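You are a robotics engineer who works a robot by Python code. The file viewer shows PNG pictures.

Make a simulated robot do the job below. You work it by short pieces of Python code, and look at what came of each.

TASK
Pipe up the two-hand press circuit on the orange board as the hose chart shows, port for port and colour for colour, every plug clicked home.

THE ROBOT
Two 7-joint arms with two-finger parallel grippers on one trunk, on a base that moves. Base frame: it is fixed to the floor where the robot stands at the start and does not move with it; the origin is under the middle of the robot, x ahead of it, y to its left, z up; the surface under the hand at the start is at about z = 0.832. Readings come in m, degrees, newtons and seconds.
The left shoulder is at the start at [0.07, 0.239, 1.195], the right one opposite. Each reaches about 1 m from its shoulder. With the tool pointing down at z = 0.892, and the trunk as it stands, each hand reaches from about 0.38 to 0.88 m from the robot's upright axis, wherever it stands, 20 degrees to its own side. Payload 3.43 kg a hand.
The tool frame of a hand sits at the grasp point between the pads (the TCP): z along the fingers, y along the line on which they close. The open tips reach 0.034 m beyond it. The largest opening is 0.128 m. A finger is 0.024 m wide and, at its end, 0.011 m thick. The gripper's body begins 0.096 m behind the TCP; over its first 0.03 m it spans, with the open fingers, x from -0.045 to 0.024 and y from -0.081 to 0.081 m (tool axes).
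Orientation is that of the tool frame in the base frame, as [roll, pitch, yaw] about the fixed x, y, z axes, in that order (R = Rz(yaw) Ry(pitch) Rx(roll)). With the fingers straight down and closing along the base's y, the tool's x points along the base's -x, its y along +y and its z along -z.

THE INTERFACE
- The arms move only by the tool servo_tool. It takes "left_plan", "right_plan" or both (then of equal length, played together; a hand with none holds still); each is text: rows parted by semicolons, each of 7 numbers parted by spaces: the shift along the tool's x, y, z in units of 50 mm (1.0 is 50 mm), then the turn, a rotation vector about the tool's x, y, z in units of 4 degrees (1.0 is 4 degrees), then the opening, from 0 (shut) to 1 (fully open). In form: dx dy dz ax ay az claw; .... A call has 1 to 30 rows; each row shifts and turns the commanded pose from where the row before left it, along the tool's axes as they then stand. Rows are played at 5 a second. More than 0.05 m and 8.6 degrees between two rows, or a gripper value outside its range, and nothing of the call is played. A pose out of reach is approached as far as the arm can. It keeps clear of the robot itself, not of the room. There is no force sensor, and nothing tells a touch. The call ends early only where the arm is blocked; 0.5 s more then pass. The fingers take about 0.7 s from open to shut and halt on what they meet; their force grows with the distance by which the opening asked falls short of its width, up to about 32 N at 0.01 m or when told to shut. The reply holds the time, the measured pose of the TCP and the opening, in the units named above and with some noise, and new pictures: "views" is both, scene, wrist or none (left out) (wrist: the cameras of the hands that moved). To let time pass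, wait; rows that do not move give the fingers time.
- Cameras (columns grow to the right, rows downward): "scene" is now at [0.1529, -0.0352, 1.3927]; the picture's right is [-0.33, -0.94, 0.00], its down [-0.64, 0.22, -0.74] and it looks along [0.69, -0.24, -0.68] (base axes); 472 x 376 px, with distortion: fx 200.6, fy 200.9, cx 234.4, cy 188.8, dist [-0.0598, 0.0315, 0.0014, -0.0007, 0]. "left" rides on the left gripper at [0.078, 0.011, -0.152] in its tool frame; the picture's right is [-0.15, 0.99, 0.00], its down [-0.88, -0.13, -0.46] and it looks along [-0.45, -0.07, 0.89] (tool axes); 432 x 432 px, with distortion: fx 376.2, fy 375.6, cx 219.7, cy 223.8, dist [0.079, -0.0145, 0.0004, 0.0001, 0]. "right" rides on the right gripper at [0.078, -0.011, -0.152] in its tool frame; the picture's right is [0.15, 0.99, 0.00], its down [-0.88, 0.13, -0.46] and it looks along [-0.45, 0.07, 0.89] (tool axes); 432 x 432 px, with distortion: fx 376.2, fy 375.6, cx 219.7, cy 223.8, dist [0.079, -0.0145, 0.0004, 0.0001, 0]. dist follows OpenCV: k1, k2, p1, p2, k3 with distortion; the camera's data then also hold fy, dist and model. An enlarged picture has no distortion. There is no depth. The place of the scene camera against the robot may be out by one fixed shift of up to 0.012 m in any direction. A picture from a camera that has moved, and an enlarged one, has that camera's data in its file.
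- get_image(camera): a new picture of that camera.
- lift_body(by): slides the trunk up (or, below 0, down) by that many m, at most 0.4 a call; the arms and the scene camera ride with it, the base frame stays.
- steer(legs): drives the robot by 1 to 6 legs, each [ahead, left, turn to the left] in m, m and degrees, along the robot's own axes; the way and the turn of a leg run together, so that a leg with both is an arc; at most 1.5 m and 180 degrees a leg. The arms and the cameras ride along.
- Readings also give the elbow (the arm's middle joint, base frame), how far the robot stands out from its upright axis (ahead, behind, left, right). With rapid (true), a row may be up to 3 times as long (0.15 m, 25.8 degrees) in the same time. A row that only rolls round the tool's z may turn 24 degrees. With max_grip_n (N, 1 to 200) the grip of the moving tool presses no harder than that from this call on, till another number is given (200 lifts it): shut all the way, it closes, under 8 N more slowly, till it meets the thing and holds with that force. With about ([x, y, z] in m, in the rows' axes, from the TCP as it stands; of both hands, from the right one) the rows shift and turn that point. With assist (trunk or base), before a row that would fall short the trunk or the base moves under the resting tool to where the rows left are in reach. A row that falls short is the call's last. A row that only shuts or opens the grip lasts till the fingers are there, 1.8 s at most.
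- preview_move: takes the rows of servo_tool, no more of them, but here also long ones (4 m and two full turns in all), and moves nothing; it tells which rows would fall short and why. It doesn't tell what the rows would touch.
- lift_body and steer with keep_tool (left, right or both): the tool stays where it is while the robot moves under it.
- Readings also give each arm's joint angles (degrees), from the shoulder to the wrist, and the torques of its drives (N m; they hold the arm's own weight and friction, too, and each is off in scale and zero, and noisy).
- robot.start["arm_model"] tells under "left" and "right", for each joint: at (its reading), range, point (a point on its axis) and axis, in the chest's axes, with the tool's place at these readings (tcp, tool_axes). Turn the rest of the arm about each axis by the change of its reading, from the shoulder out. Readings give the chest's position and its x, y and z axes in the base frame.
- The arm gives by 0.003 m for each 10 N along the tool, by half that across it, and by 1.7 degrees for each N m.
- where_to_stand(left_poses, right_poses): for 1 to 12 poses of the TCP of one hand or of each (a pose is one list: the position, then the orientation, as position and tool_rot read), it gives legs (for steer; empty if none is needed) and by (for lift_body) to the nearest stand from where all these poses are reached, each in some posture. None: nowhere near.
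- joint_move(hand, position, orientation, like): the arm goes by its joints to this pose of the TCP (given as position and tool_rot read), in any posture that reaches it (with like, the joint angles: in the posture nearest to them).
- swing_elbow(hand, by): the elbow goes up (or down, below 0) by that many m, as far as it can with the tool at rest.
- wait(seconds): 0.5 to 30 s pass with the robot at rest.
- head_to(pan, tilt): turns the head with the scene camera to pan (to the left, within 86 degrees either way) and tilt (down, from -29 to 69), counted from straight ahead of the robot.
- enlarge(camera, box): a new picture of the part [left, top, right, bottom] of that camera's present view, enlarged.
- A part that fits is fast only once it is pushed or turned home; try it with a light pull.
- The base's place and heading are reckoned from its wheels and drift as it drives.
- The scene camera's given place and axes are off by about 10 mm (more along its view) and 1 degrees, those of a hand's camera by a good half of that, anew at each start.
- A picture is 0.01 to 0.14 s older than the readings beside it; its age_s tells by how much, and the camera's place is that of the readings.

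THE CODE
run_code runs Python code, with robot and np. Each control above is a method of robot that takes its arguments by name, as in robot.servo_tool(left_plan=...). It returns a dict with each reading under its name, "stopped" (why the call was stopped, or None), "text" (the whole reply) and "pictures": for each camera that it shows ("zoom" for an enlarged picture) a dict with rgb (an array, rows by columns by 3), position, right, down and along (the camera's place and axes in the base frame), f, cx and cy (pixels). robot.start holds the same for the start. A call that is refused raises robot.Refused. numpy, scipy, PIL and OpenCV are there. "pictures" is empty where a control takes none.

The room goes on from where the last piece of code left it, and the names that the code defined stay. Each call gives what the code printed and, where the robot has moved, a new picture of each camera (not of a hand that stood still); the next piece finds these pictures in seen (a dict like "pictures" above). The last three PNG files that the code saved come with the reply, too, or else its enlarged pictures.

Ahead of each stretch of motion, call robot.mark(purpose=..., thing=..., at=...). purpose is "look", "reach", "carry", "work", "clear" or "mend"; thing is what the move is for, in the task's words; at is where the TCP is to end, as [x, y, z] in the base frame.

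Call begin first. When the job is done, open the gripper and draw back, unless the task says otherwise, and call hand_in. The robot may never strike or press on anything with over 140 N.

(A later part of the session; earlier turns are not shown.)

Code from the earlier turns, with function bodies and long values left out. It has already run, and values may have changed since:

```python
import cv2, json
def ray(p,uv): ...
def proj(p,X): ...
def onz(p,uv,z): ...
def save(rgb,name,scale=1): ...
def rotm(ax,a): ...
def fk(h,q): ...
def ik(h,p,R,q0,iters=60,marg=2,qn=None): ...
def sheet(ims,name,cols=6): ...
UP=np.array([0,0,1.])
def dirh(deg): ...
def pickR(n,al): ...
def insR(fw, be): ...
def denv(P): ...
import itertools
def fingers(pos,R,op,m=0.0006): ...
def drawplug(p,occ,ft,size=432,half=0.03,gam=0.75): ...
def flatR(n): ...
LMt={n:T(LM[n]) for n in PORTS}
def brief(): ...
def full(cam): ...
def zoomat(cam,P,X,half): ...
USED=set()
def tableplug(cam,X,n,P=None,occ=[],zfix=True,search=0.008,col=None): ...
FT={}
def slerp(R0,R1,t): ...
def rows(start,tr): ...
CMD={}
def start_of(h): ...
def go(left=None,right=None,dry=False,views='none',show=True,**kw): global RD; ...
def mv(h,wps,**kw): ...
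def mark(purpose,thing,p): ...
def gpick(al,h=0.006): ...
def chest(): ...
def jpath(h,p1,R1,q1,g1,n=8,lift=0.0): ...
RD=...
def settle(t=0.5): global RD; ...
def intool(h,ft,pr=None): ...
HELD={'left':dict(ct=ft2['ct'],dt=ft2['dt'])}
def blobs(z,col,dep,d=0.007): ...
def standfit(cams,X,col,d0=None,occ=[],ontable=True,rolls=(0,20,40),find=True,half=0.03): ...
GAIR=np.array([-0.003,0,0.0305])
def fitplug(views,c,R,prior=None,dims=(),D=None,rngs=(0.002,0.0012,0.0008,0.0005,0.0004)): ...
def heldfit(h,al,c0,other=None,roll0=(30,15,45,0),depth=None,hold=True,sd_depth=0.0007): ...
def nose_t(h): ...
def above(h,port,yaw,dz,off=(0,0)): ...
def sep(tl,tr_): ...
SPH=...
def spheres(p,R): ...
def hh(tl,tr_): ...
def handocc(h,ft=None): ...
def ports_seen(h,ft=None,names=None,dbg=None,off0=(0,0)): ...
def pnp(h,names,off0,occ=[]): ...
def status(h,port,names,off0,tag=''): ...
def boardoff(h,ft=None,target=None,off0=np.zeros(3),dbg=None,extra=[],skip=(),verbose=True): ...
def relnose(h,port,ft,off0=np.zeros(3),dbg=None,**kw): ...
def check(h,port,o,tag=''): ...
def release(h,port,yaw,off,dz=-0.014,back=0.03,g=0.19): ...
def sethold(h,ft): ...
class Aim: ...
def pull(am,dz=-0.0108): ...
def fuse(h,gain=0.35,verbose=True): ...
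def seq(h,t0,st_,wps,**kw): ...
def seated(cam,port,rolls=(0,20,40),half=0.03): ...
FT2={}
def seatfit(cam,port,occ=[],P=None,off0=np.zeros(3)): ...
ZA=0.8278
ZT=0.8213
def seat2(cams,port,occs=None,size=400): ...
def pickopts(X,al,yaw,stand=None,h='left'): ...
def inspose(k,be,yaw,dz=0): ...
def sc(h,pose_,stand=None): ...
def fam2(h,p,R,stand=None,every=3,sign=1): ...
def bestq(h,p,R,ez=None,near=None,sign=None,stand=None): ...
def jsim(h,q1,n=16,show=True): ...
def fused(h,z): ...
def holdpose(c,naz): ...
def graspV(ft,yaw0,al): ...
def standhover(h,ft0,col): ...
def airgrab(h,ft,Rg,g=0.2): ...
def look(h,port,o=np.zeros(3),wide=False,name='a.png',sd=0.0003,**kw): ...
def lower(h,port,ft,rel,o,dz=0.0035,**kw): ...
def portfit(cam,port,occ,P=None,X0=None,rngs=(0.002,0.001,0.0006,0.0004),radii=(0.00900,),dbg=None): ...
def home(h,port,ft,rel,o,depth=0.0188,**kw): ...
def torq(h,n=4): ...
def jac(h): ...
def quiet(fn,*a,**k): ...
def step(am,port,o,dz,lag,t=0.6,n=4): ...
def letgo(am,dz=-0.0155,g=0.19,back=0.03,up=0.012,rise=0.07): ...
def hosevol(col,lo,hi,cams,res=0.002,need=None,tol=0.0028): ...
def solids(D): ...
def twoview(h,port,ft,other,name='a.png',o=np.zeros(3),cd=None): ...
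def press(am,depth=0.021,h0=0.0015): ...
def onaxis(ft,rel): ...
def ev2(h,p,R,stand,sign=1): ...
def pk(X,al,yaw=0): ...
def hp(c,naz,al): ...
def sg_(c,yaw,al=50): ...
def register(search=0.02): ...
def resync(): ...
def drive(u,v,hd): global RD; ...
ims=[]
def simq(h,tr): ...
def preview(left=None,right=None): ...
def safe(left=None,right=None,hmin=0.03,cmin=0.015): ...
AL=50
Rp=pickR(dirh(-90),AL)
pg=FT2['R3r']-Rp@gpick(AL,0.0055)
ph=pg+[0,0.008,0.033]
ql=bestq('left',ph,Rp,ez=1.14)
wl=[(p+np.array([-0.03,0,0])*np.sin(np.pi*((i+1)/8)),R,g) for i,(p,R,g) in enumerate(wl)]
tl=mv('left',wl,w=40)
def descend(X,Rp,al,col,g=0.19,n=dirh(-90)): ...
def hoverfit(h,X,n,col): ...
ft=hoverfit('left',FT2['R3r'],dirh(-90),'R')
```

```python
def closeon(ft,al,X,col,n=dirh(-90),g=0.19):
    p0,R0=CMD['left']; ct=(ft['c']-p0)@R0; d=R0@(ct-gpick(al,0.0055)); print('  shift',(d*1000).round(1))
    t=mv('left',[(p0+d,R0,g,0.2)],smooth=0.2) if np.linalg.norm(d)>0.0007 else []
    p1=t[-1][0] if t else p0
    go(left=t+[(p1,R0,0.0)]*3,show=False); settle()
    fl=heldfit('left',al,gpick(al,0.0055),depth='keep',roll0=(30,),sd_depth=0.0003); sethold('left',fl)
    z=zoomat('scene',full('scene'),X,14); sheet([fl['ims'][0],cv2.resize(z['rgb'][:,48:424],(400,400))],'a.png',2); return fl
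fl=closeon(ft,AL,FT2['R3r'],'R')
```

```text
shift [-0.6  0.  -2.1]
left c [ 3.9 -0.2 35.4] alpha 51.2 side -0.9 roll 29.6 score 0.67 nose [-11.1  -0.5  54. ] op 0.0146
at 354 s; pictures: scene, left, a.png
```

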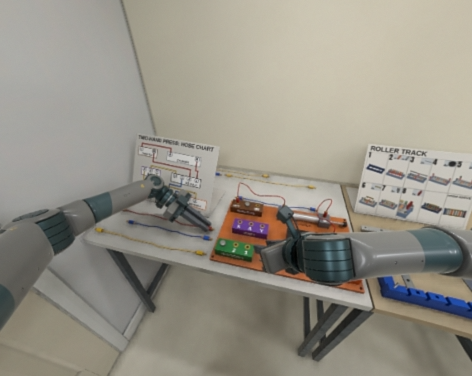

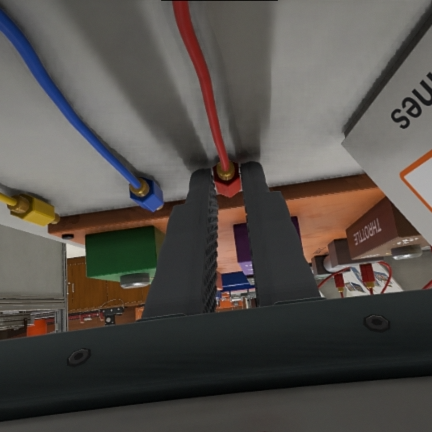

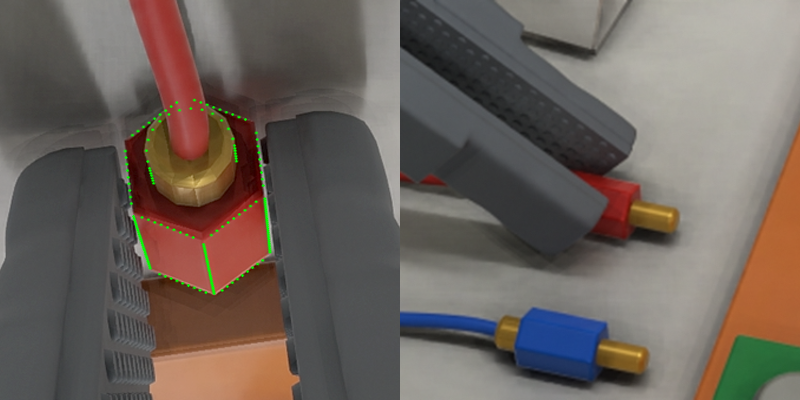

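```python
def lifttraj(top,naz,pre=[],extra=0.0):
    p0,R0=CMD['left']; c0=p0+R0@HELD['left']['ct']; top=np.array(top,float); naz0=np.degrees(np.arctan2(*(R0@HELD['left']['dt'])[1::-1]))
    wp=[(p0+[0,0,0.03],R0,0,0.35)]+pre
    for dz,fr_,t in ((-0.165,0.5,0),(-0.066,0.85,0.95),(-0.022,1,0.95),(-0.007,1,0.7),(0,1,0.9)):
        c=c0+(top-c0)*fr_; c[2]=top[2]+dz
        if pre and dz<-0.1: continue
        wp.append(holdpose(c,naz0+(naz-naz0)*fr_)+(0,t))
    return mv('left',wp,v=0.16,smooth=0.6)
def findstanding(col,X0,cams=('scene',),name='b.png',half=0.12):
    P=full('scene'); z=zoomat('scene',P,np.array(X0),max(32,P['f']*half/((X0-P['position'])@P['along']))); cen,ar=blobs(z,col,(X0-z['position'])@z['along'])
    Xs=onz(z,cen,0.845); print('  blobs',Xs.round(3).tolist()); save(z['rgb'],name); return Xs[np.argmin(np.linalg.norm(Xs-X0,axis=1))]
tl=lifttraj([0.603,0.28,1.2165],-70)
if safe(left=tl):
    mark('carry','third red hose',tl[-1][0]); go(left=tl); settle(1.0); fuse('left',0.3)
    X=findstanding('R',np.array([0.585,0.33,0.845])); settle(); X=findstanding('R',X)
```

```text
hand-hand min 0.235 at 6; chart/wall [0.044 0.334] [0 0]
  sim left ok True clear 0.075 end q [89, 52, -69, 87, -59, 70, 141] elbow [0.24 0.61 1.27] max dq 4
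  preview 29 rows: every row is in reach
  left at [0.5958 0.3026 1.2428] err mm [ 1.3 -1.   1.1] deg [-0.15  0.23 -0.16] op 0.0146 q [90, 54, -69, 90, -59, 70, 142] elb [0.24 0.61 1.27]
  fuse left cam [ 1.3 -0.9  1. ] read [0.4 0.4 0.8] deg [-0.15  0.24 -0.15]
  blobs [[0.759, 0.209, 0.845], [0.539, 0.339, 0.845]]
  blobs [[0.539, 0.339, 0.845]]
at 362 s; pictures: scene, left, b.png
```

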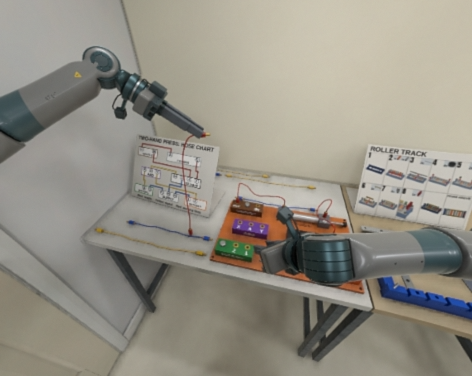

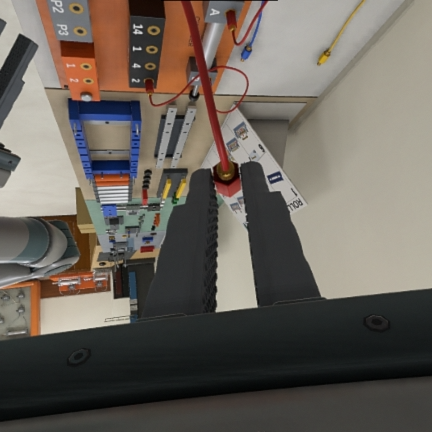

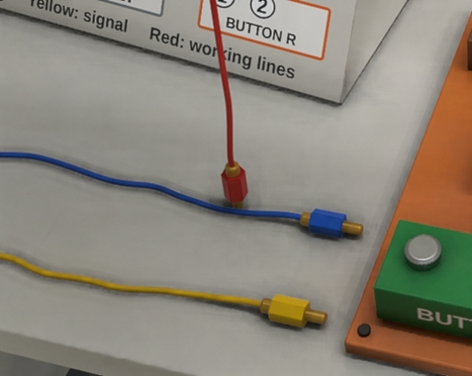

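```python
def fitstanding(cams,X,col):
    fts=[quiet(standfit,cams,X,col,d0=np.r_[t,-np.sqrt(1-t[0]**2-t[1]**2)]) for t in ((0,0),(-0.2,0),(0,0.2),(0,-0.2),(0.15,0))]
    ft=max(fts,key=lambda f:f['score']); d=ft['R'][:,2]; print('  standing',ft['c'],'d',d.round(3),'tilt %.1f'%np.degrees(np.arccos(-d[2])),'scores',[round(f['score'],2) for f in fts]); return ft
fs=fitstanding(['scene'],X,'R'); save(fs['ims'][0],'b.png')
Rg=graspV(fs,35,50); pg=fs['c']-Rg@GAIR; ph=pg-Rg[:,2]*0.022
tr_=mv('right',[(ph-Rg[:,2]*0.05+[0,0,0.01],Rg,0.25),(ph,Rg,0.22,0.6)])
if fs['score']>0.5 and safe(right=tr_):
    mark('reach','third red hose, other plug',pg); go(right=tr_); settle(); fuse('right',0.5)
    ft=standhover('right',fs,'R'); save(ft['im'],'a.png')
```

```text
standing [0.5422 0.3415 0.8451] d [-0.004  0.04  -0.999] tilt 2.3 scores [np.float64(0.54), np.float64(0.54), np.float64(0.55), np.float64(0.54), np.float64(0.72)]
  grasp yaw 28.0 tool z [ 0.56  0.33 -0.76]
  hand-hand min 0.135 at 10; chart/wall [0.222 0.114] [ 0 14]
  sim right ok True clear 0.139 end q [64, -8, -91, 83, -154, 74, 75] elbow [ 0.39 -0.09  1.08] max dq 6
  preview 15 rows: every row is in reach
  right at [0.5135 0.3258 0.8858] err mm [-1.1  0.7 -1. ] deg [-0.05 -0.01  0.09] op 0.0284 q [64, -8, -91, 85, -154, 75, 76] elb [ 0.39 -0.09  1.08]
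  fuse right cam [-1.2  0.7 -1. ] read [ 0.7  0.1 -1.4] deg [-0.05 -0.02  0.08]
  plug [0.5412 0.3402 0.8452] d [-0.0512  0.0261 -0.9983] in tool c [-3.6  0.9 51. ] alpha 47.2 side -0.6 roll 60.0 score 0.71
at 366 s; pictures: scene, right, b.png, a.png
```

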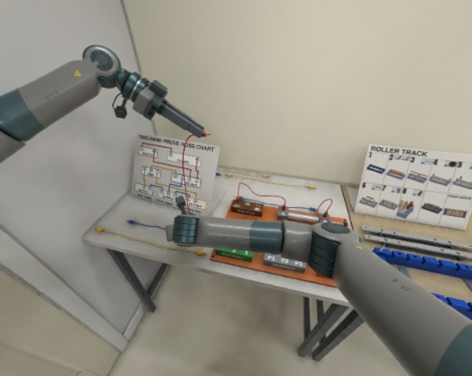

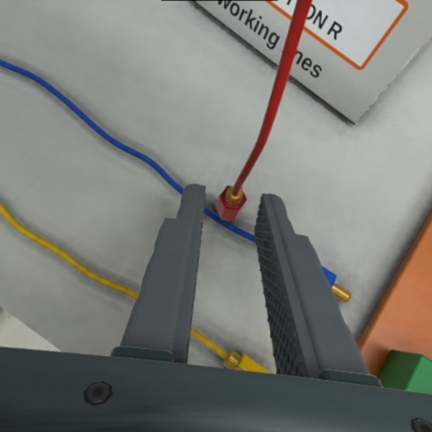

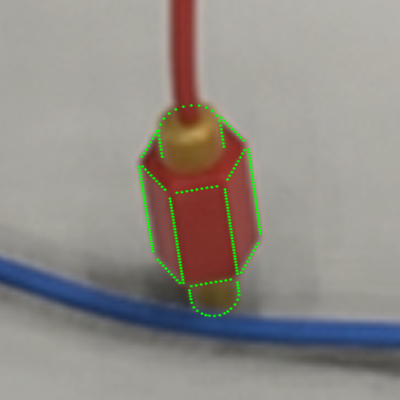

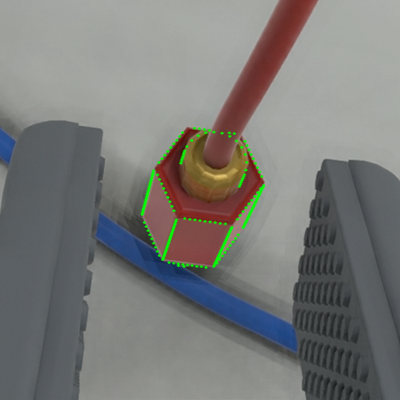

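```python
fr=airgrab('right',ft,Rg); save(fr['ims'][0],'b.png')
H=HELD['left']; fl=heldfit('left',H['al'],H['ct'],depth='keep',roll0=(H['roll'],),sd_depth=0.0003); sethold('left',fl)
pr_,Rr=above('right','V4',10,0.014); pl_,Rl=above('left','IN',-18,0.05,(0.01,0.0))
p0,R0=CMD['right']
tr_=mv('right',[(p0+[0,0,0.085],R0,0,0.7),(np.array([0.6,0.1,0.975]),slerp(R0,Rr,0.5),0),(pr_+[0.035,0.015,0.04],Rr,0),(pr_,Rr,0,0.9)],v=0.17)
ql=bestq('left',pl_,Rl,ez=1.16); print(ql); wl=jpath('left',pl_,Rl,ql,0,lift=0.03)
tl=mv('left',wl,w=33); sep(tl,tr_)
if RD['right_opening']>0.012 and safe(tl,tr_):
    mark('carry','red hose to valve 4 and throttle IN',pr_); go(left=tl,right=tr_); settle(1.0); fuse('left',0.4); fuse('right',0.4)
    fr,rel,orr=look('right','V4')
```

```text
right c [-2.6 -0.1 31. ] alpha 47.6 side -0.2 roll 59.7 score 0.65 nose [-18.8  -0.2  48.6] op 0.0126
right c [-2.6 -0.1 30.9] alpha 47.6 side -0.2 roll 59.7 score 0.65 nose [-18.8  -0.2  48.6] op 0.0126
left c [ 3.9 -0.2 35.5] alpha 51.4 side -0.9 roll 29.7 score 0.65 nose [-11.   -0.6  54.2] op 0.0146
[  75.5389   23.0178  -84.4564   85.0839 -129.8012   59.4011   47.2073]
  sep [0.38 0.36 0.34 0.31 0.28 0.26 0.24 0.22 0.21 0.2  0.19 0.18 0.19 0.2  0.21 0.22 0.24 0.26 0.27 0.27 0.27 0.27 0.27 0.27 0.27]
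  hand-hand min 0.069 at 7; chart/wall [0.117 0.1  ] [24  0]
  sim left ok True clear 0.079 end q [84, 23, -98, 85, -125, 52, 54] elbow [0.38 0.43 1.22] max dq 4
  sim right ok True clear 0.125 end q [64, 47, -84, 118, -151, 71, 73] elbow [ 0.33 -0.48  1.13] max dq 4
  preview 25 rows: every row is in reach
  left at [0.7156 0.1194 0.9657] err mm [1.5 1.8 0.6] deg [ 0.25 -0.12 -0.06] op 0.0146 q [84, 24, -98, 88, -127, 53, 56] elb [0.38 0.44 1.22]
  right at [ 0.598  -0.1364  0.9278] err mm [-1.6  0.4 -0.6] deg [-0.12 -0.07  0.06] op 0.0126 q [64, 47, -84, 120, -152, 73, 74] elb [ 0.33 -0.48  1.13]
  fuse left cam [1.5 1.6 0.3] read [0.2 1.  0.9] deg [ 0.26 -0.09 -0.06]
  fuse right cam [-1.4  0.4 -0.6] read [ 0.5  2.1 -0.2] deg [-0.11 -0.09  0.07]
right c [-2.7 -0.1 31. ] alpha 47.3 side -0.4 roll 0.8 score 0.54 nose [-19.   -0.3  48.6] op 0.0126
right c [-2.5 -0.1 31. ] alpha 46.3 side -0.5 roll 5.3 score 0.55 nose [-19.1  -0.3  48.3] op 0.0126
right c [-2.5 -0.1 31. ] alpha 46.4 side -0.5 roll 4.5 score 0.57 nose [-19.   -0.3  48.4] op 0.0126
right c [-2.5 -0.1 31. ] alpha 46.3 side -0.6 roll 3.4 score 0.55 nose [-19.1  -0.3  48.3] op 0.0126
   rings [('V14', 1.0, 0.86), ('V1', 1.0, 0.93), ('V4', 0.29, 0.95)] res [ 0.   0.1 -0.4 -0.2  0.9  0.1] sd [0.17 0.15 0.55]
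   board [-1.2  1.1 -0.6] NOSE rel port mm [-0.49 -0.71 13.98] axis tilt [-1.1 -0. ]
at 376 s; pictures: scene, right, left, b.png, a.png
```

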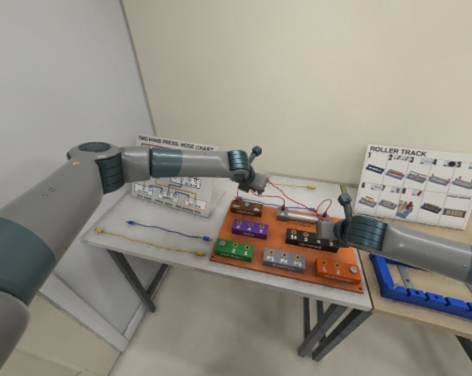

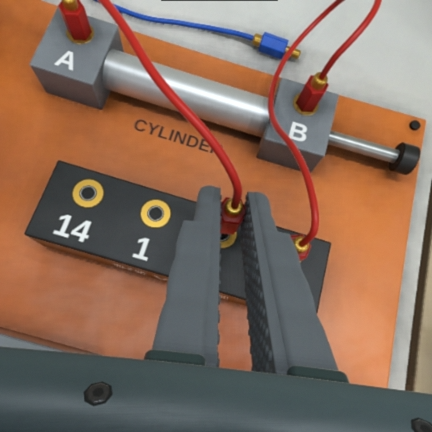

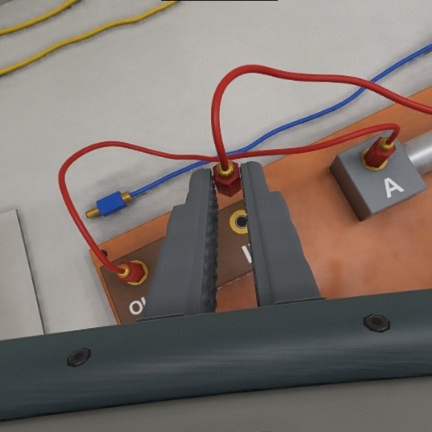

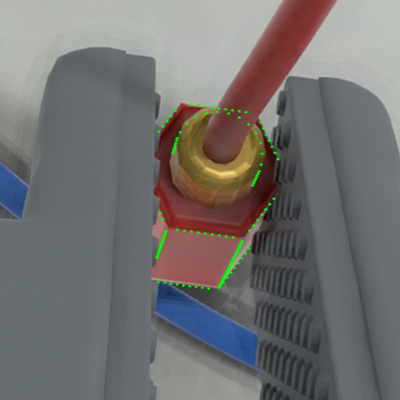

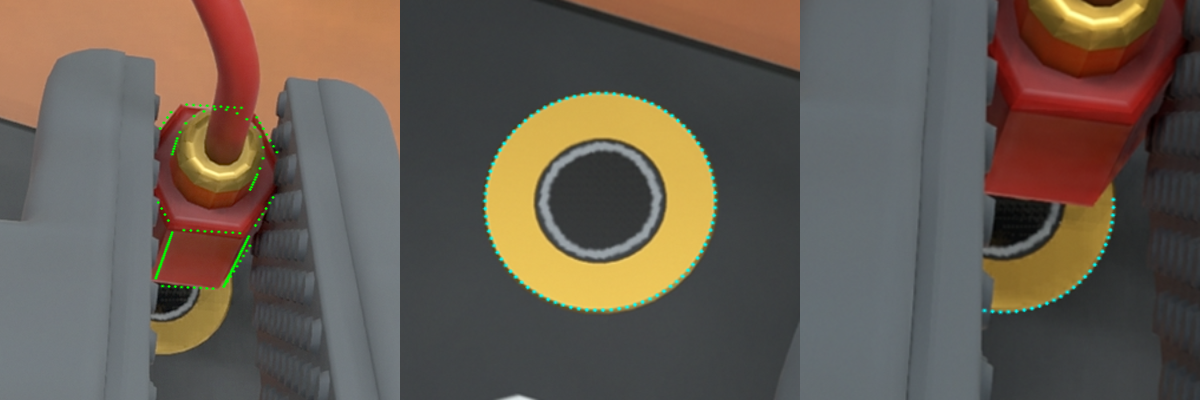

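```python
def look(h,port,o=np.zeros(3),wide=False,name='a.png',sd=0.0003,**kw):
    H=HELD[h]; ft=quiet(heldfit,h,H['al'],H['ct'],depth='keep',roll0=(H['roll'],),sd_depth=sd)
    if wide or ft['score']<0.55:
        f2=max([quiet(heldfit,h,H['al']+da,H['ct'],depth='keep',roll0=tuple((H['roll']+np.array([0,15,30,45]))%60),sd_depth=sd) for da in (0,-7,8)],key=lambda f:f['score'])
        if f2['score']>ft['score']+0.06: ft=f2
    print('  ',h,intool(h,ft,ft['pr'])[2],'op',RD[h+'_opening']); dbg=[]; rel,o=relnose(h,port,ft,o,dbg,**kw)
    z=ft['views'][0][0]; m=ft['c']+ft['R'][:,2]*0.008; u=proj(z,m); s=z['f']*0.016/((m-z['position'])@z['along']); k=200/s
    ft['close']=cv2.warpAffine(z['rgb'],np.array([[k,0,200-u[0]*k],[0,k,200-u[1]*k]]),(400,400),flags=cv2.INTER_CUBIC)
    for q in proj(z,LMt[port]+o+0.0091*np.array([dirh(a) for a in range(0,360,6)]))*k+[200-u[0]*k,200-u[1]*k]: cv2.circle(ft['close'],(int(q[0]*16),int(q[1]*16)),12,(0,255,255),-1,cv2.LINE_AA,4)
    if name: sheet(ft['ims']+[ft['close']],name,2)
    return ft,rel,o
def home(h,port,ft,rel,o,depth=0.021,**kw):
    sethold(h,ft); am=Aim(h,ft,rel,upright=np.degrees(np.linalg.norm(ft['R'][:2,2]))>1.5); ims=[ft['close']]
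    press(am,depth); f1,r1,o=look(h,port,o,name=None,**kw); d1=onaxis(f1,r1); ims.append(f1['close']); ok=d1<-0.011 or r1[2]<-0.0125
    if ok:
        sethold(h,f1); dz=np.clip(r1[2],-0.0145,-0.0125)+0.0016; mark('work','light pull on the plug',am.at(dz)[0])
        go(**{h:mv(h,[am.at(dz)+(0,0.6)],smooth=0.2)},show=False); settle()
        f2,r2,o=look(h,port,o,name=None,**kw); d2=onaxis(f2,r2); ims.append(f2['close']); am.rose=(d2-d1,r2[2]-r1[2]); print('   rose mm',np.round(np.array(am.rose)*1000,1))
    sheet(ims,'a.png',3); print('PRESSED' if ok else 'NOT HOME'); return am,o,ok
fr,rel,orr=look('right','V4',orr)
fr,rel,orr=lower('right','V4',fr,rel,orr)
if np.linalg.norm(rel[:2])<0.0025: am,orr,ok=home('right','V4',fr,rel,orr)
```

```text
right c [-2.7 -0.1 31. ] alpha 47.2 side -0.5 roll 0.9 score 0.53 op 0.0126
   rings [('V14', 1.0, 0.87), ('V1', 1.0, 0.94), ('V4', 0.29, 0.96)] res [-0.   0.  -0.3 -0.   1.   0. ] sd [0.16 0.14 0.53]
   board [-1.3  1.1 -0.4] NOSE rel port mm [-0.28 -0.63 13.74] axis tilt [-0.3  0.1]
   right c [-2.7 -0.1 31. ] alpha 47.4 side -0.6 roll 0.5 score 0.55 op 0.0126
   rings [('V14', 1.0, 0.94), ('V1', 1.0, 0.93), ('V4', 0.31, 0.94)] res [-0.3  0.2 -0.1 -0.4  1.   0.4] sd [0.17 0.16 0.55]
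   board [-0.8  1.1 -0.5] NOSE rel port mm [-0.4  -0.18  3.41] axis tilt [-0.2  0.3]
   right c [-2.4 -0.  31.2] alpha 46.8 side -0.3 roll 0.0 score 0.61 op 0.0126
   rings [('V14', 1.0, 0.94), ('V1', 1.0, 0.99), ('V4', 0.22, 0.85)] res [ 0.3  0.1 -0.5 -0.4  0.4  0.7] sd [0.2  0.18 0.57]
   board [-0.5  0.2  0.4] NOSE rel port mm [  0.38   0.08 -13.46] axis tilt [-0.1 -0.1]
   depth if on the port axis -12.3 mm (view 19 deg)
   right c [-2.4 -0.  31.2] alpha 46.9 side -0.3 roll 0.1 score 0.62 op 0.0126
   rings [('V14', 1.0, 0.94), ('V1', 1.0, 0.99), ('V4', 0.22, 0.85)] res [-0.1  0.3 -0.1 -0.4  0.5  0.4] sd [0.19 0.17 0.56]
   board [-0.9 -0.2 -0.5] NOSE rel port mm [  0.21   0.09 -13.45] axis tilt [-0.6 -0.3]
   depth if on the port axis -12.7 mm (view 18 deg)
   rose mm [-0.3  0. ]
PRESSED
at 383 s; pictures: scene, right, a.png
```

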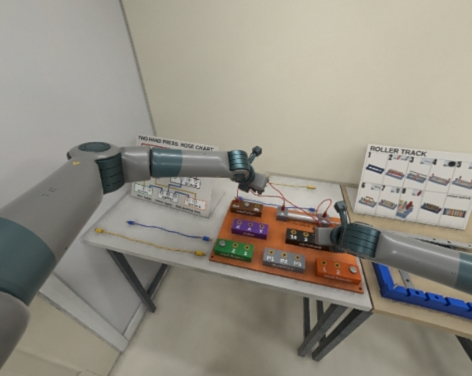

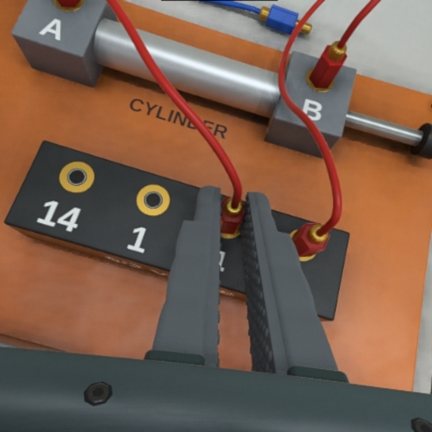

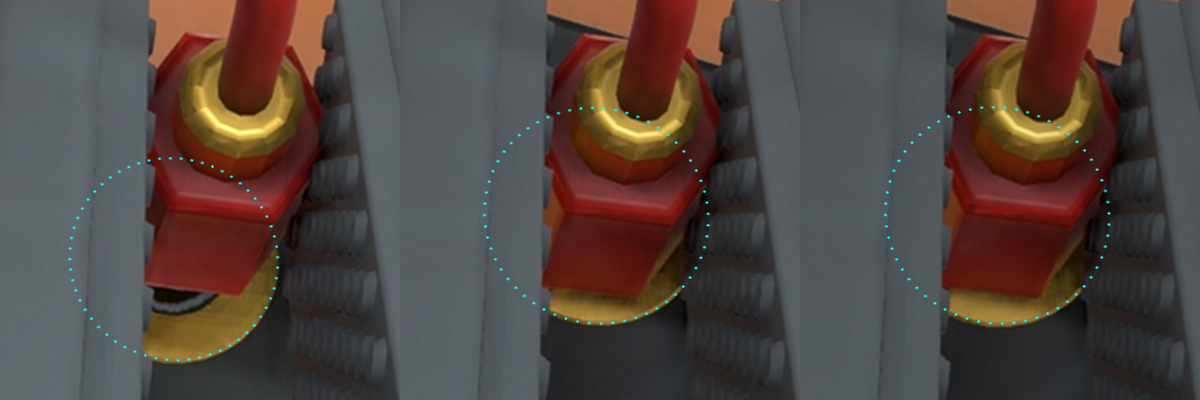

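```python
def clear_traj(am,dest=None,g=0.17,**kw):
    h=am.h; t0,s0,wp=letgo(am,dz=-0.0145,g=g,**kw)
    if max(getattr(am,'rose',(0,0)))>0.0005: t0=mv(h,[am.at(-0.0205,0.005)+(0,0.5)],smooth=0.2)+t0
    return seq(h,t0,s0,wp if dest is None else wp[:1]+dest,smooth=0.4)
pw=np.array([0.52,-0.12,1.0]); Rw=insR(dirh(28),40)
tr_=clear_traj(am,[(np.array([0.55,-0.138,0.96]),am.R,0.17),(pw,Rw,0.22)])
H=HELD['left']; fl=heldfit('left',H['al'],H['ct'],depth='keep',roll0=(H['roll'],20,10),sd_depth=0.0003); sethold('left',fl)
tl=mv('left',[(None,None,0,0.8),above('left','IN',-18,0.014)+(0,1.0)],smooth=0.4)
if safe(tl,tr_):
    mark('clear','red plug in valve 4',pw); go(left=tl,right=tr_); settle(); USED.add('V4'); fuse('left',0.4); fuse('right',0.4)
    fl,rel,ol=look('left','IN')
```

```text
left c [ 3.9 -0.1 35.6] alpha 51.4 side -0.3 roll 30.7 score 0.58 nose [-11.   -0.2  54.3] op 0.0146
  hand-hand min 0.174 at 0; chart/wall [0.114 0.41 ] [10  0]
  sim left ok True clear 0.184 end q [81, 23, -100, 86, -130, 51, 57] elbow [0.37 0.43 1.2 ] max dq 1
  sim right ok True clear 0.143 end q [71, 54, -82, 133, -137, 69, 60] elbow [ 0.31 -0.52  1.18] max dq 6
  preview 12 rows: every row is in reach
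  left at [0.7051 0.1187 0.9304] err mm [1.1 1.2 1.3] deg [-0.3   0.01  0.02] op 0.0146 q [81, 24, -99, 88, -131, 52, 59] elb [0.38 0.44 1.2 ]
  right at [ 0.5197 -0.1208  1.0021] err mm [-0.3 -0.8  2.1] deg [ 0.24  0.25 -0.04] op 0.0288 q [71, 55, -82, 134, -137, 70, 60] elb [ 0.31 -0.52  1.18]
  fuse left cam [1.2 1.2 1.3] read [0.9 1.5 1.1] deg [-0.3   0.    0.02]
  fuse right cam [-0.2 -0.7  2.1] read [ 1.6 -0.5  1. ] deg [ 0.24  0.28 -0.13]
   left c [ 3.8 -0.  35.5] alpha 51.6 side -0.2 roll 32.1 score 0.52 op 0.0146
   rings [('IN', 0.55, 0.84)] res [0. 0.] sd [0.55 0.21 2.  ]
   board [-0.5  1.4  0. ] NOSE rel port mm [ 1.64 -0.47 15.35] axis tilt [ 0.1 -0.4]
at 387 s; pictures: scene, right, left, a.png
```

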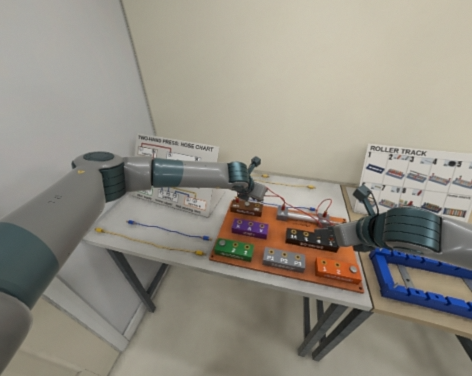

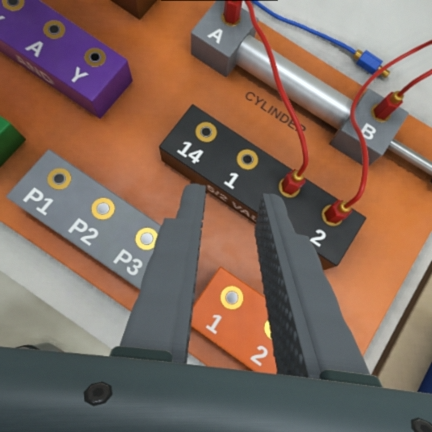

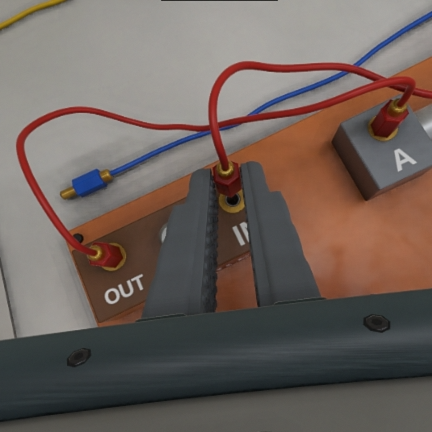

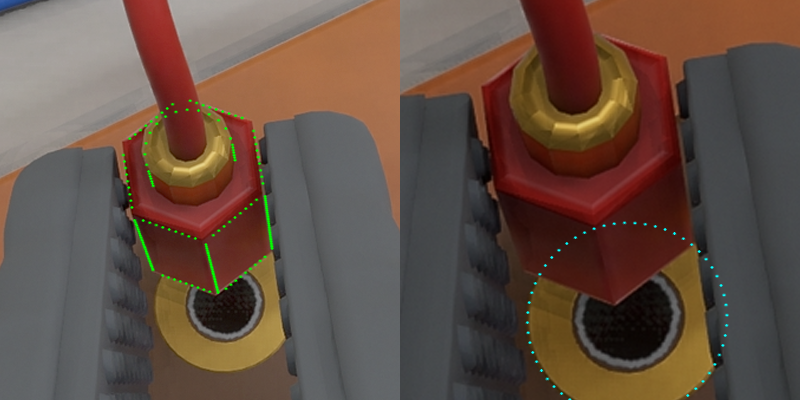

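```python
fl,rel,ol=lower('left','IN',fl,rel,ol)
if np.linalg.norm(rel[:2])<0.0025: am,ol,ok=home('left','IN',fl,rel,ol)
```

```text
left c [ 3.8  0.  35.5] alpha 50.6 side 0.3 roll 29.0 score 0.52 op 0.0146
   rings [('IN', 0.48, 0.78)] res [0. 0.] sd [0.59 0.22 2.  ]
   board [-0.9 -0.4  0. ] NOSE rel port mm [-1.2  -0.31  2.68] axis tilt [-1.1 -0.1]
   left c [ 3.9 -0.  35.4] alpha 49.1 side 0.2 roll 28.5 score 0.55 op 0.0146
   rings [('IN', 0.36, 0.86)] res [-0.  0.] sd [0.64 0.25 2.  ]
   board [-1.4  0.3 -0. ] NOSE rel port mm [  0.75  -0.45 -14.44] axis tilt [-1.9  0.3]
   depth if on the port axis -11.4 mm (view 19 deg)
   left c [ 4.  -0.  35.3] alpha 49.9 side 0.2 roll 28.7 score 0.53 op 0.0146
   rings [('IN', 0.36, 0.89)] res [0. 0.] sd [0.63 0.24 2.  ]
   board [-0.4 -0.9 -0. ] NOSE rel port mm [  0.78  -0.46 -14.42] axis tilt [-1.6  0.2]
   depth if on the port axis -11.3 mm (view 18 deg)
   rose mm [0.1 0. ]
PRESSED
at 394 s; pictures: scene, left, a.png
```

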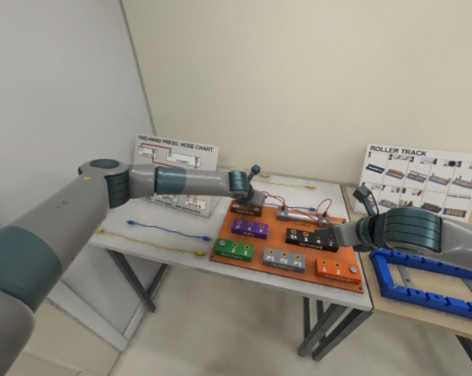

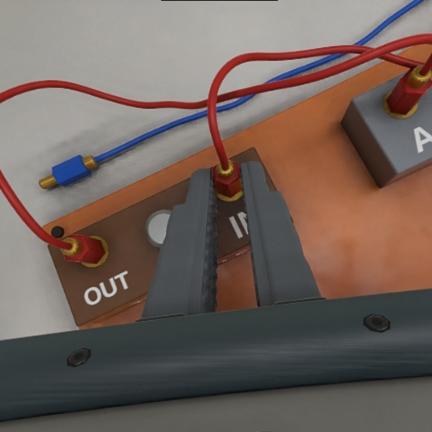

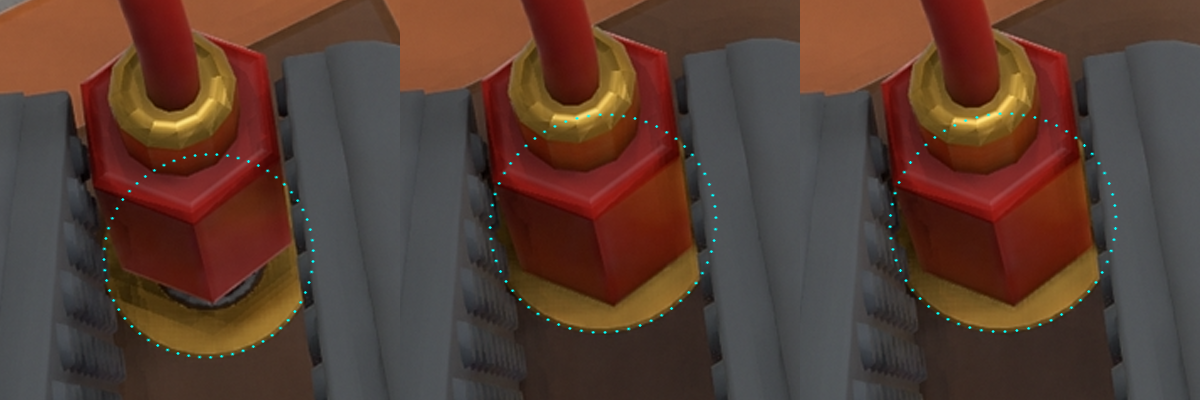

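```python
tl=clear_traj(am,[(np.array([0.655,0.135,1.01]),am.R,0.19)])
mark('clear','red plug in throttle IN',tl[-1][0]); go(left=tl); settle(); USED.add('IN'); fuse('left',0.4)
ims=seat2(['left','scene'],'IN',occs=[handocc('left'),handocc('left')],size=300)+seat2(['left','scene'],'OUT',occs=[handocc('left'),handocc('left')],size=300)+seat2(['right','scene'],'V4',occs=[handocc('right'),handocc('right')],size=300)
sheet(ims,'a.png',4)
```

```text
left at [0.655  0.1356 1.0101] err mm [0.  0.6 0.1] deg [ 0.11 -0.24 -0.03] op 0.0246 q [88, 30, -98, 103, -128, 60, 62] elb [0.36 0.48 1.24]
  fuse left cam [-0.   0.5 -0. ] read [-0.4  0.9 -0.8] deg [ 0.12 -0.23 -0.05]
  seat IN gap mm -2.2 mouth offset [-0.8  0.7] tilt [ 4.6 -0.2] score 0.43
  seat OUT gap mm -1.7 mouth offset [0.8 0.5] tilt [1.4 0.1] score 0.55
code39:28: RuntimeWarning: invalid value encountered in scalar divide
  e=((proj(p,spts(S,D)[0]@R.T+c)-tg)*nn).sum(1)/sg; sc_+=(w*np.exp(-e*e/2)).sum()/(fs*np.where(S[:,4]>0,1,0.35)).sum()/len(data)
Traceback (most recent call last):
  File "code107", line 3, in <module>
    ims=seat2(['left','scene'],'IN',occs=[handocc('left'),handocc('left')],size=300)+seat2(['left','scene'],'OUT',occs=[handocc('left'),handocc('left')],size=300)+seat2(['right','scene'],'V4',occs=[handocc('right'),handocc('right')],size=300)
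                                                                                                                                                                   ~~~~~^^^^^^^^^^^^^^^^^^^^^^^^^^^^^^^^^^^^^^^^^^^^^^^^^^^^^^^^^^^^^^^^^^^^^^^^^^
  File "code61", line 9, in seat2
    sh=X0-o['X']; z['position']=z['position']+sh; views.append((z,occ+nm(c0))); fs.append(dict(ft,c=ft['c']+sh))
          ~^^^^^
TypeError: 'NoneType' object is not subscriptable
at 397 s; pictures: scene, left, 1713_zoom.png, 1715_zoom.png, 1716_zoom.png
```

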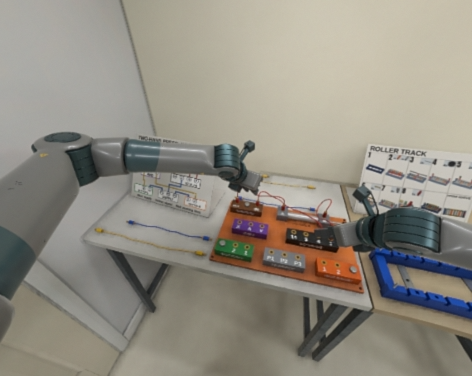

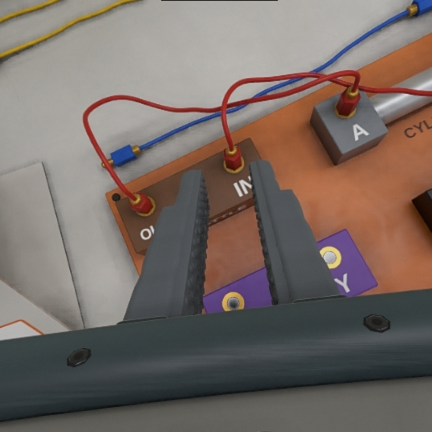

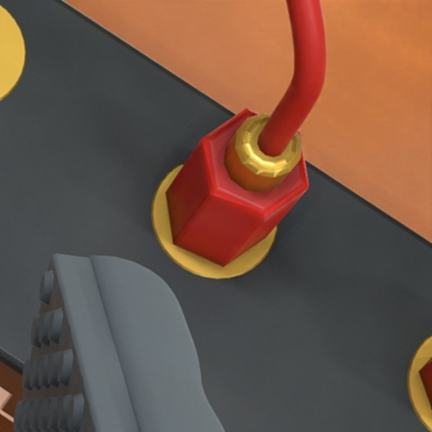

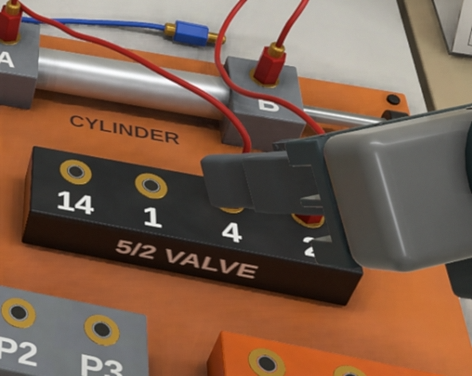

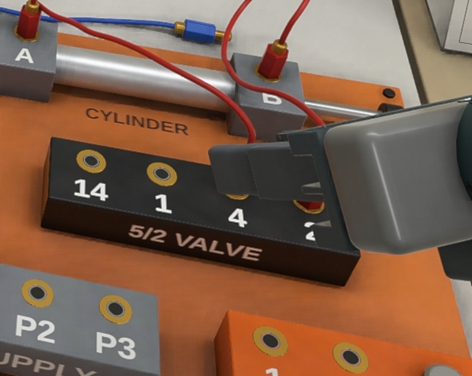

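```python
FT2['B2r']=np.array([0.966,0.367,ZA]); FT2['B1r']=FT['B1r','scene']['c'].copy(); FT2['B1r'][2]=ZA
def pkc(X,al,yaw=0): R=pickR(dirh(-90+yaw),al); return X-R@np.array([0.006*np.sign(al),0,0.03]),R
tests=[('Y1r','left',pk(FT2['Y1r'],48,10)),('Y2r','left',pk(FT2['Y2r'],28,40)),('Y2r20','left',pk(FT2['Y2r'],20,45)),('B2r0','left',pkc(FT2['B2r'],0,0)),('B2-20','left',pkc(FT2['B2r'],-20,0)),('B2-30','left',pkc(FT2['B2r'],-30,-10)),('Lst','left',hp([0.93,-0.1,1.235],-70,48)),('Rst','right',sg_([0.89,-0.05,0.845],28)),('A','left',inspose('A',42,-30)),('A60','left',inspose('A',42,-60)),('V14','right',inspose('V14',42,15)),('X','left',inspose('X',62,-80)),('L2','right',inspose('L2',40,50)),('V1','right',inspose('V1',40,5)),('P2','left',inspose('P2',40,-50))]
print(' '*26,' '.join('%5s'%t[0] for t in tests)); res_=[]
for stand in itertools.product((0.08,0.13,0.18),(-0.12,-0.05,0.02),(-25,-12,0),(1.2,1.26,1.34)):
    o=[ev2(h,p,R,stand)[0] for _,h,(p,R) in tests]; res_.append((np.clip(o,-10,15).sum(),stand,o))
for m,stand,o in sorted(res_,key=lambda r:-r[0])[:14]: print('%26s'%str(stand),' '.join('%5.0f'%x for x in o))
save(np.zeros((8,8,3),np.uint8),'a.png')
```

```text
Y1r   Y2r Y2r20  B2r0 B2-20 B2-30   Lst   Rst     A   A60   V14     X    L2    V1    P2
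  (0.18, -0.12, -12, 1.34)    15    12    12    -1     4     5    24    22     3    14    11    24     6    14   -99
  (0.13, -0.05, -25, 1.34)    15     9    12     4     4     6    18     7     2    12     9    14    10    13   -99
  (0.18, -0.05, -12, 1.34)    15     8    12     4     4     5    21    26     1    10     5    24     6    11   -99
  (0.13, -0.05, -12, 1.26)    15    10    12    -6    -1     1    26    29   -99     7    16    24    15    15   -99
  (0.13, -0.12, -12, 1.26)    15    14    12   -99    -5     4    28    20   -99    12    18    23     8    21   -99
    (0.18, -0.12, 0, 1.26)    15    13    12   -99    -1     6    31    27   -99    10    12    24    11    10   -99
    (0.18, -0.12, 0, 1.34)     0    14    12   -99   -99     2    30    20     7    18    12    24     8    16   -99
   (0.13, 0.02, -25, 1.34)    15     9    11     4     4     5    15    15     1     9   -99    24    10     9   -99
  (0.13, -0.12, -12, 1.34)    -0    13    12   -99   -99    -6    29    18     8    20    12    24     8    16   -99
   (0.13, 0.02, -12, 1.26)    11     6    10     2     1    -2    25    37   -99     5    10    24    14    10   -99
    (0.18, -0.05, 0, 1.26)    15     9    12    -1     0     3    27    25   -99     6     4    24    13     2   -99
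  (0.18, -0.05, -12, 1.26)    15     2     4     4     4     1    22    31   -99     1    11    24    12     9   -99
   (0.13, -0.05, -12, 1.2)    15    -2     9    -3    -2    -6    27    30   -99     3    13    23    15    11   -99
  (0.13, -0.05, -12, 1.34)   -99    10    12   -99   -99     1    27    26     6    16     7    24     9    12   -99
at 397 s; pictures: a.png
```

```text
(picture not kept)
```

```python
mark('reach','yellow hose behind the board',FT2['Y1r'])
RD=robot.lift_body(by=0.03)
drive(0.14,-0.09,-14); brief()
Ps=full('scene'); ims=[]
for k in ('Y1r','Y2r','B1r','B2r'):
    ft=tableplug('scene',FT2[k],dirh(-90),P=Ps); print(k,ft['c'],((ft['c']-FT2[k])*1000).round(1),round(ft['score'],2)); ims.append(ft['im'])
sheet(ims,'a.png',4)
print('other chart',onz(Ps,(282,218),ZT))
```

```text
steer stopped: None
  registered on 12 rings: shift mm [-0.6  3. ] turn 0.52 residual [0.1 0.2 0.2]
  stand [  0.141  -0.093 -14.163   1.291] stands out [0.761, 0.299, 0.496, 0.644]
t 401.7 stopped None stand [  0.141  -0.093 -14.163   1.291]
  left [ 0.8567 -0.2056  1.0395] z [ 0.504 -0.365 -0.783] op 0.0246 q [88, 30, -98, 103, -127, 60, 62] elb [0.69 0.21 1.27]
  right [ 0.648  -0.407   1.0313] z [ 0.631  0.113 -0.767] op 0.0288 q [72, 55, -83, 134, -136, 70, 61] elb [ 0.32 -0.72  1.21]
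Y1r [ 0.9671 -0.132   0.8278] [0.1 0.4 0. ] 0.56
Y2r [1.0083 0.1083 0.8278] [-0.1  0.4  0. ] 0.53
B1r [ 0.8017 -0.1303  0.8278] [0.9 1.6 0. ] 0.76
B2r [0.9641 0.367  0.8278] [-1.9  0.  -0. ] 0.79
other chart [ 0.9024 -0.3679  0.8213]
at 402 s; pictures: scene, right, left, a.png
```

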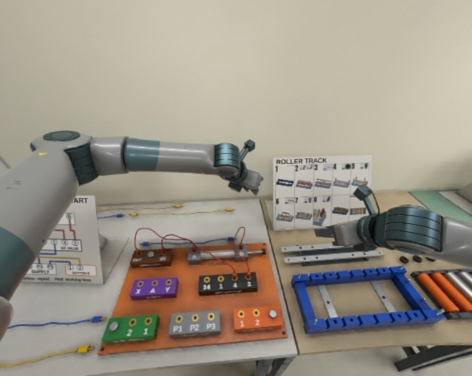

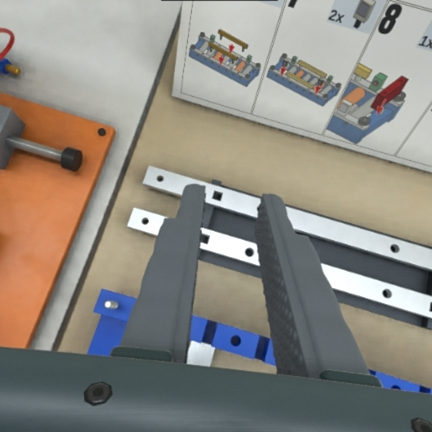

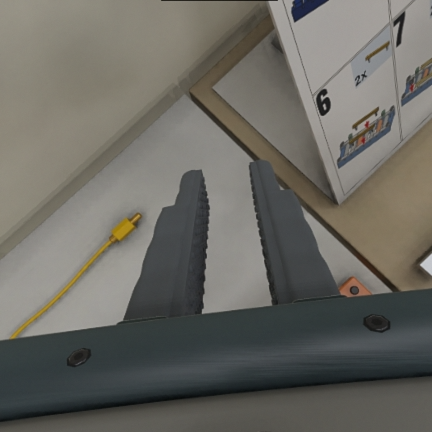

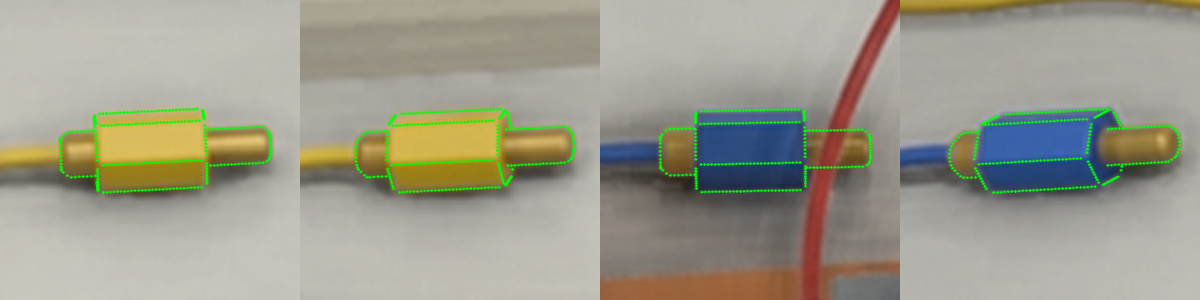

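```python
FT2['B2r']=np.array([0.9641,0.367,ZA]); FT2['B1r']=np.array([0.8017,-0.1303,ZA])
AL=48; nn_=dirh(-80); Rp=pickR(nn_,AL); pg=FT2['Y1r']-Rp@gpick(AL,0.0055); ph=pg+[0,0.008,0.033]
ql=bestq('left',ph,Rp,ez=1.2); print(ql); wl=jpath('left',ph,Rp,ql,0.22,lift=0.03)
wl=[(p+np.array([-0.025,0.02,0])*np.sin(np.pi*((i+1)/8)),R,g) for i,(p,R,g) in enumerate(wl)]
for w_ in wl: print(w_[0],w_[1][:,2].round(2),w_[1][:,0].round(2),'low %.3f'%(spheres(*w_[:2])[:,2]-SPH[:,3]).min())
tl=mv('left',wl,w=40)
tr_=mv('right',[(None,None,None,0.6),(np.array([0.70,-0.2,1.05]),insR(dirh(25),38),0.25,2.0)])
if safe(tl,tr_):
    mark('reach','yellow hose plug',pg); go(left=tl,right=tr_); settle(); fuse('left',0.5); fuse('right',0.5)
    ft=hoverfit('left',FT2['Y1r'],dirh(-90),'Y'); save(ft['im'],'a.png')
```

```text
[  78.1493   30.8862 -111.9509   52.7283  -23.6904   38.1944   96.2737]
[ 0.86   -0.1851  1.0317] [ 0.35 -0.33 -0.88] [ 0.84 -0.3   0.45] low 0.992
[ 0.8652 -0.1655  1.0224] [ 0.2  -0.33 -0.92] [ 0.97 -0.08  0.24] low 0.982
[ 0.8731 -0.148   1.0099] [ 0.07 -0.37 -0.93] [0.99 0.15 0.02] low 0.969
[ 0.8846 -0.1333  0.9931] [-0.02 -0.44 -0.9 ] [ 0.9   0.38 -0.2 ] low 0.953
[ 0.8998 -0.1217  0.9718] [-0.06 -0.52 -0.85] [ 0.72  0.57 -0.39] low 0.933
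[ 0.9185 -0.1129  0.9463] [-0.04 -0.61 -0.79] [ 0.47  0.69 -0.55] low 0.909
[ 0.94   -0.1062  0.9175] [ 0.02 -0.68 -0.73] [ 0.18  0.72 -0.67] low 0.881
[ 0.9629 -0.1007  0.887 ] [ 0.13 -0.73 -0.67] [-0.12  0.66 -0.74] low 0.852
  hand-hand min 0.183 at 13; chart/wall [0.017 0.313] [21 15]
  sim left ok True clear 0.045 end q [64, 32, -77, 53, -61, 48, 112] elbow [0.65 0.23 1.13] max dq 6
  sim right ok True clear 0.259 end q [77, 26, -84, 122, -132, 75, 59] elbow [ 0.49 -0.59  1.21] max dq 3
  preview 22 rows: every row is in reach
  left at [ 0.9629 -0.1023  0.8869] err mm [ 0.  -1.5 -0.1] deg [0.15 0.02 0.09] op 0.0275 q [65, 33, -78, 55, -62, 47, 114] elb [0.64 0.24 1.14]
  right at [ 0.7005 -0.1998  1.0504] err mm [0.5 0.2 0.4] deg [0.07 0.24 0.07] op 0.0321 q [77, 26, -84, 124, -132, 76, 59] elb [ 0.49 -0.59  1.21]
  fuse left cam [ 0.1 -1.6 -0. ] read [-0.5 -0.4 -0.9] deg [0.14 0.02 0.07]
  fuse right cam [ 0.9 -0.1  0.5] read [ 2.6 -0.4  0. ] deg [0.07 0.25 0.06]
  plug [ 0.9669 -0.1318  0.8268] vs known [-0.2  0.6 -1. ] n az -89.8 in tool c [23.9 -1.3 63.1] alpha 48.2 side -9.9 roll 31.5 score 0.73
at 408 s; pictures: scene, right, left, a.png
```

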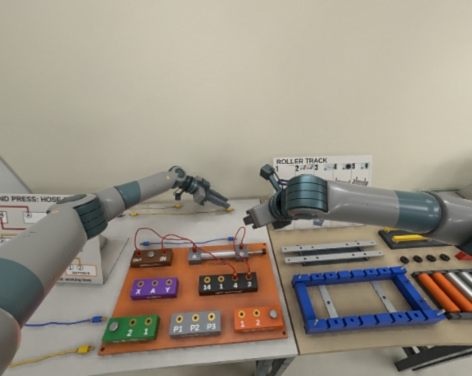

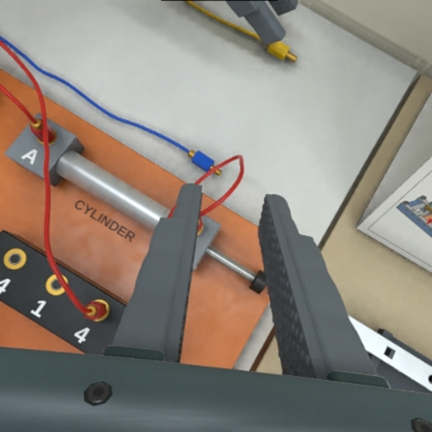

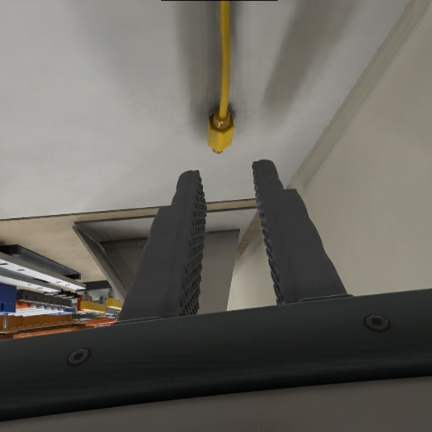

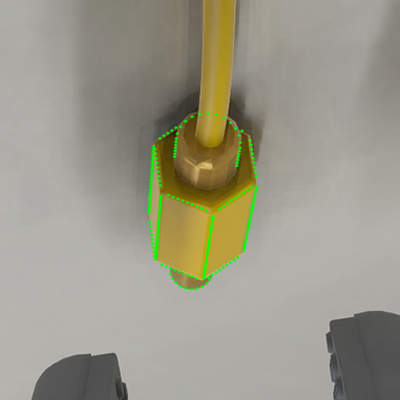

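```python
ft=descend(FT2['Y1r'],Rp,AL,'Y',g=0.2)
if ft['score']>0.5:
    ft['c']=ft['c']+[0.0008,0,0]; fl=closeon(ft,AL,FT2['Y1r'],'Y',g=0.2)
```

```text
plug [ 0.9669 -0.1318  0.8268] vs known [-0.2  0.6 -1. ] n az -89.8 in tool c [23.9 -1.3 63.1] alpha 48.2 side -9.9 roll 31.5 score 0.72
  fuse left cam [-0.1  0.6  0.9] read [ 0.3  1.2 -0.1] deg [-0.01  0.2  -0.07]
  plug [ 0.967  -0.132   0.8266] vs known [-0.1  0.4 -1.2] n az -89.7 in tool c [ 3.5 -0.  36.1] alpha 48.5 side -9.7 roll 29.9 score 0.73
  wanted [ 3.4  0.  35.4]
  shift [ 0.9 -0.4 -0.6]
left c [ 3.2 -0.2 35.3] alpha 48.7 side -1.8 roll 25.1 score 0.59 nose [-12.6  -1.   53.3] op 0.0148
at 412 s; pictures: scene, left, a.png
```

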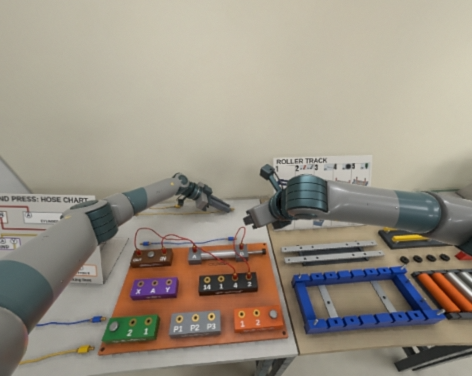

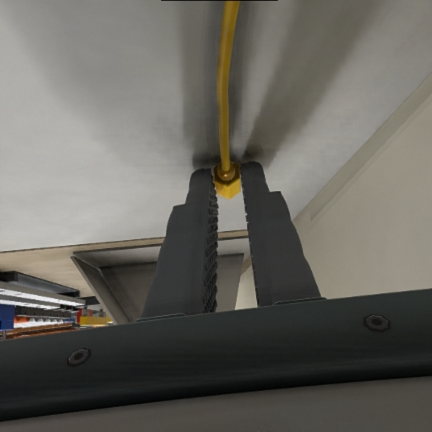

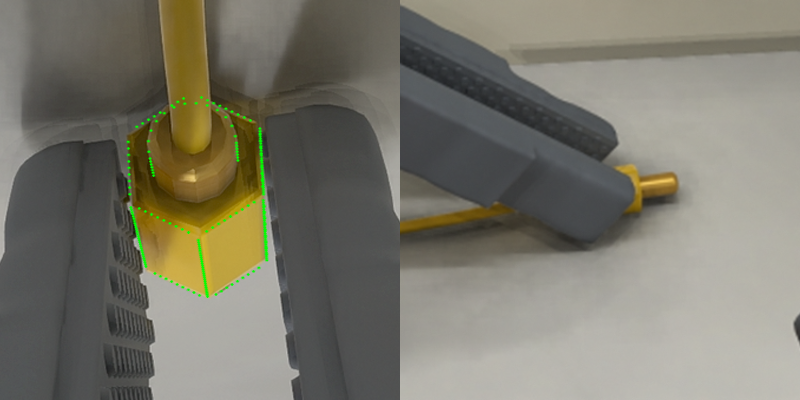

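```python
tl=lifttraj([0.94,-0.10,1.2355],-76)
if safe(left=tl):
    mark('carry','yellow hose',tl[-1][0]); go(left=tl); settle(1.0); fuse('left',0.3)
    X=findstanding('Y',np.array([0.92,-0.04,0.845])); settle(); X=findstanding('Y',X)
```

```text
hand-hand min 0.196 at 5; chart/wall [0.016 0.312] [0 0]
  sim left ok True clear 0.047 end q [96, 44, -79, 77, -65, 62, 148] elbow [0.65 0.31 1.33] max dq 4
  preview 29 rows: every row is in reach
  left at [ 0.9343 -0.0762  1.2598] err mm [ 0.1  0.1 -1.3] deg [-0.06  0.16 -0.07] op 0.0 q [96, 45, -79, 78, -66, 62, 150] elb [0.65 0.32 1.33]
  fuse left cam [0.6 0.2 1.1] read [ 1.6  1.4 -0.1] deg [-0.12  0.26 -0.12]
  blobs [[0.989, 0.103, 0.845]]
  blobs [[0.988, 0.102, 0.845], [0.948, 0.271, 0.845]]
at 419 s; pictures: scene, left, b.png
```

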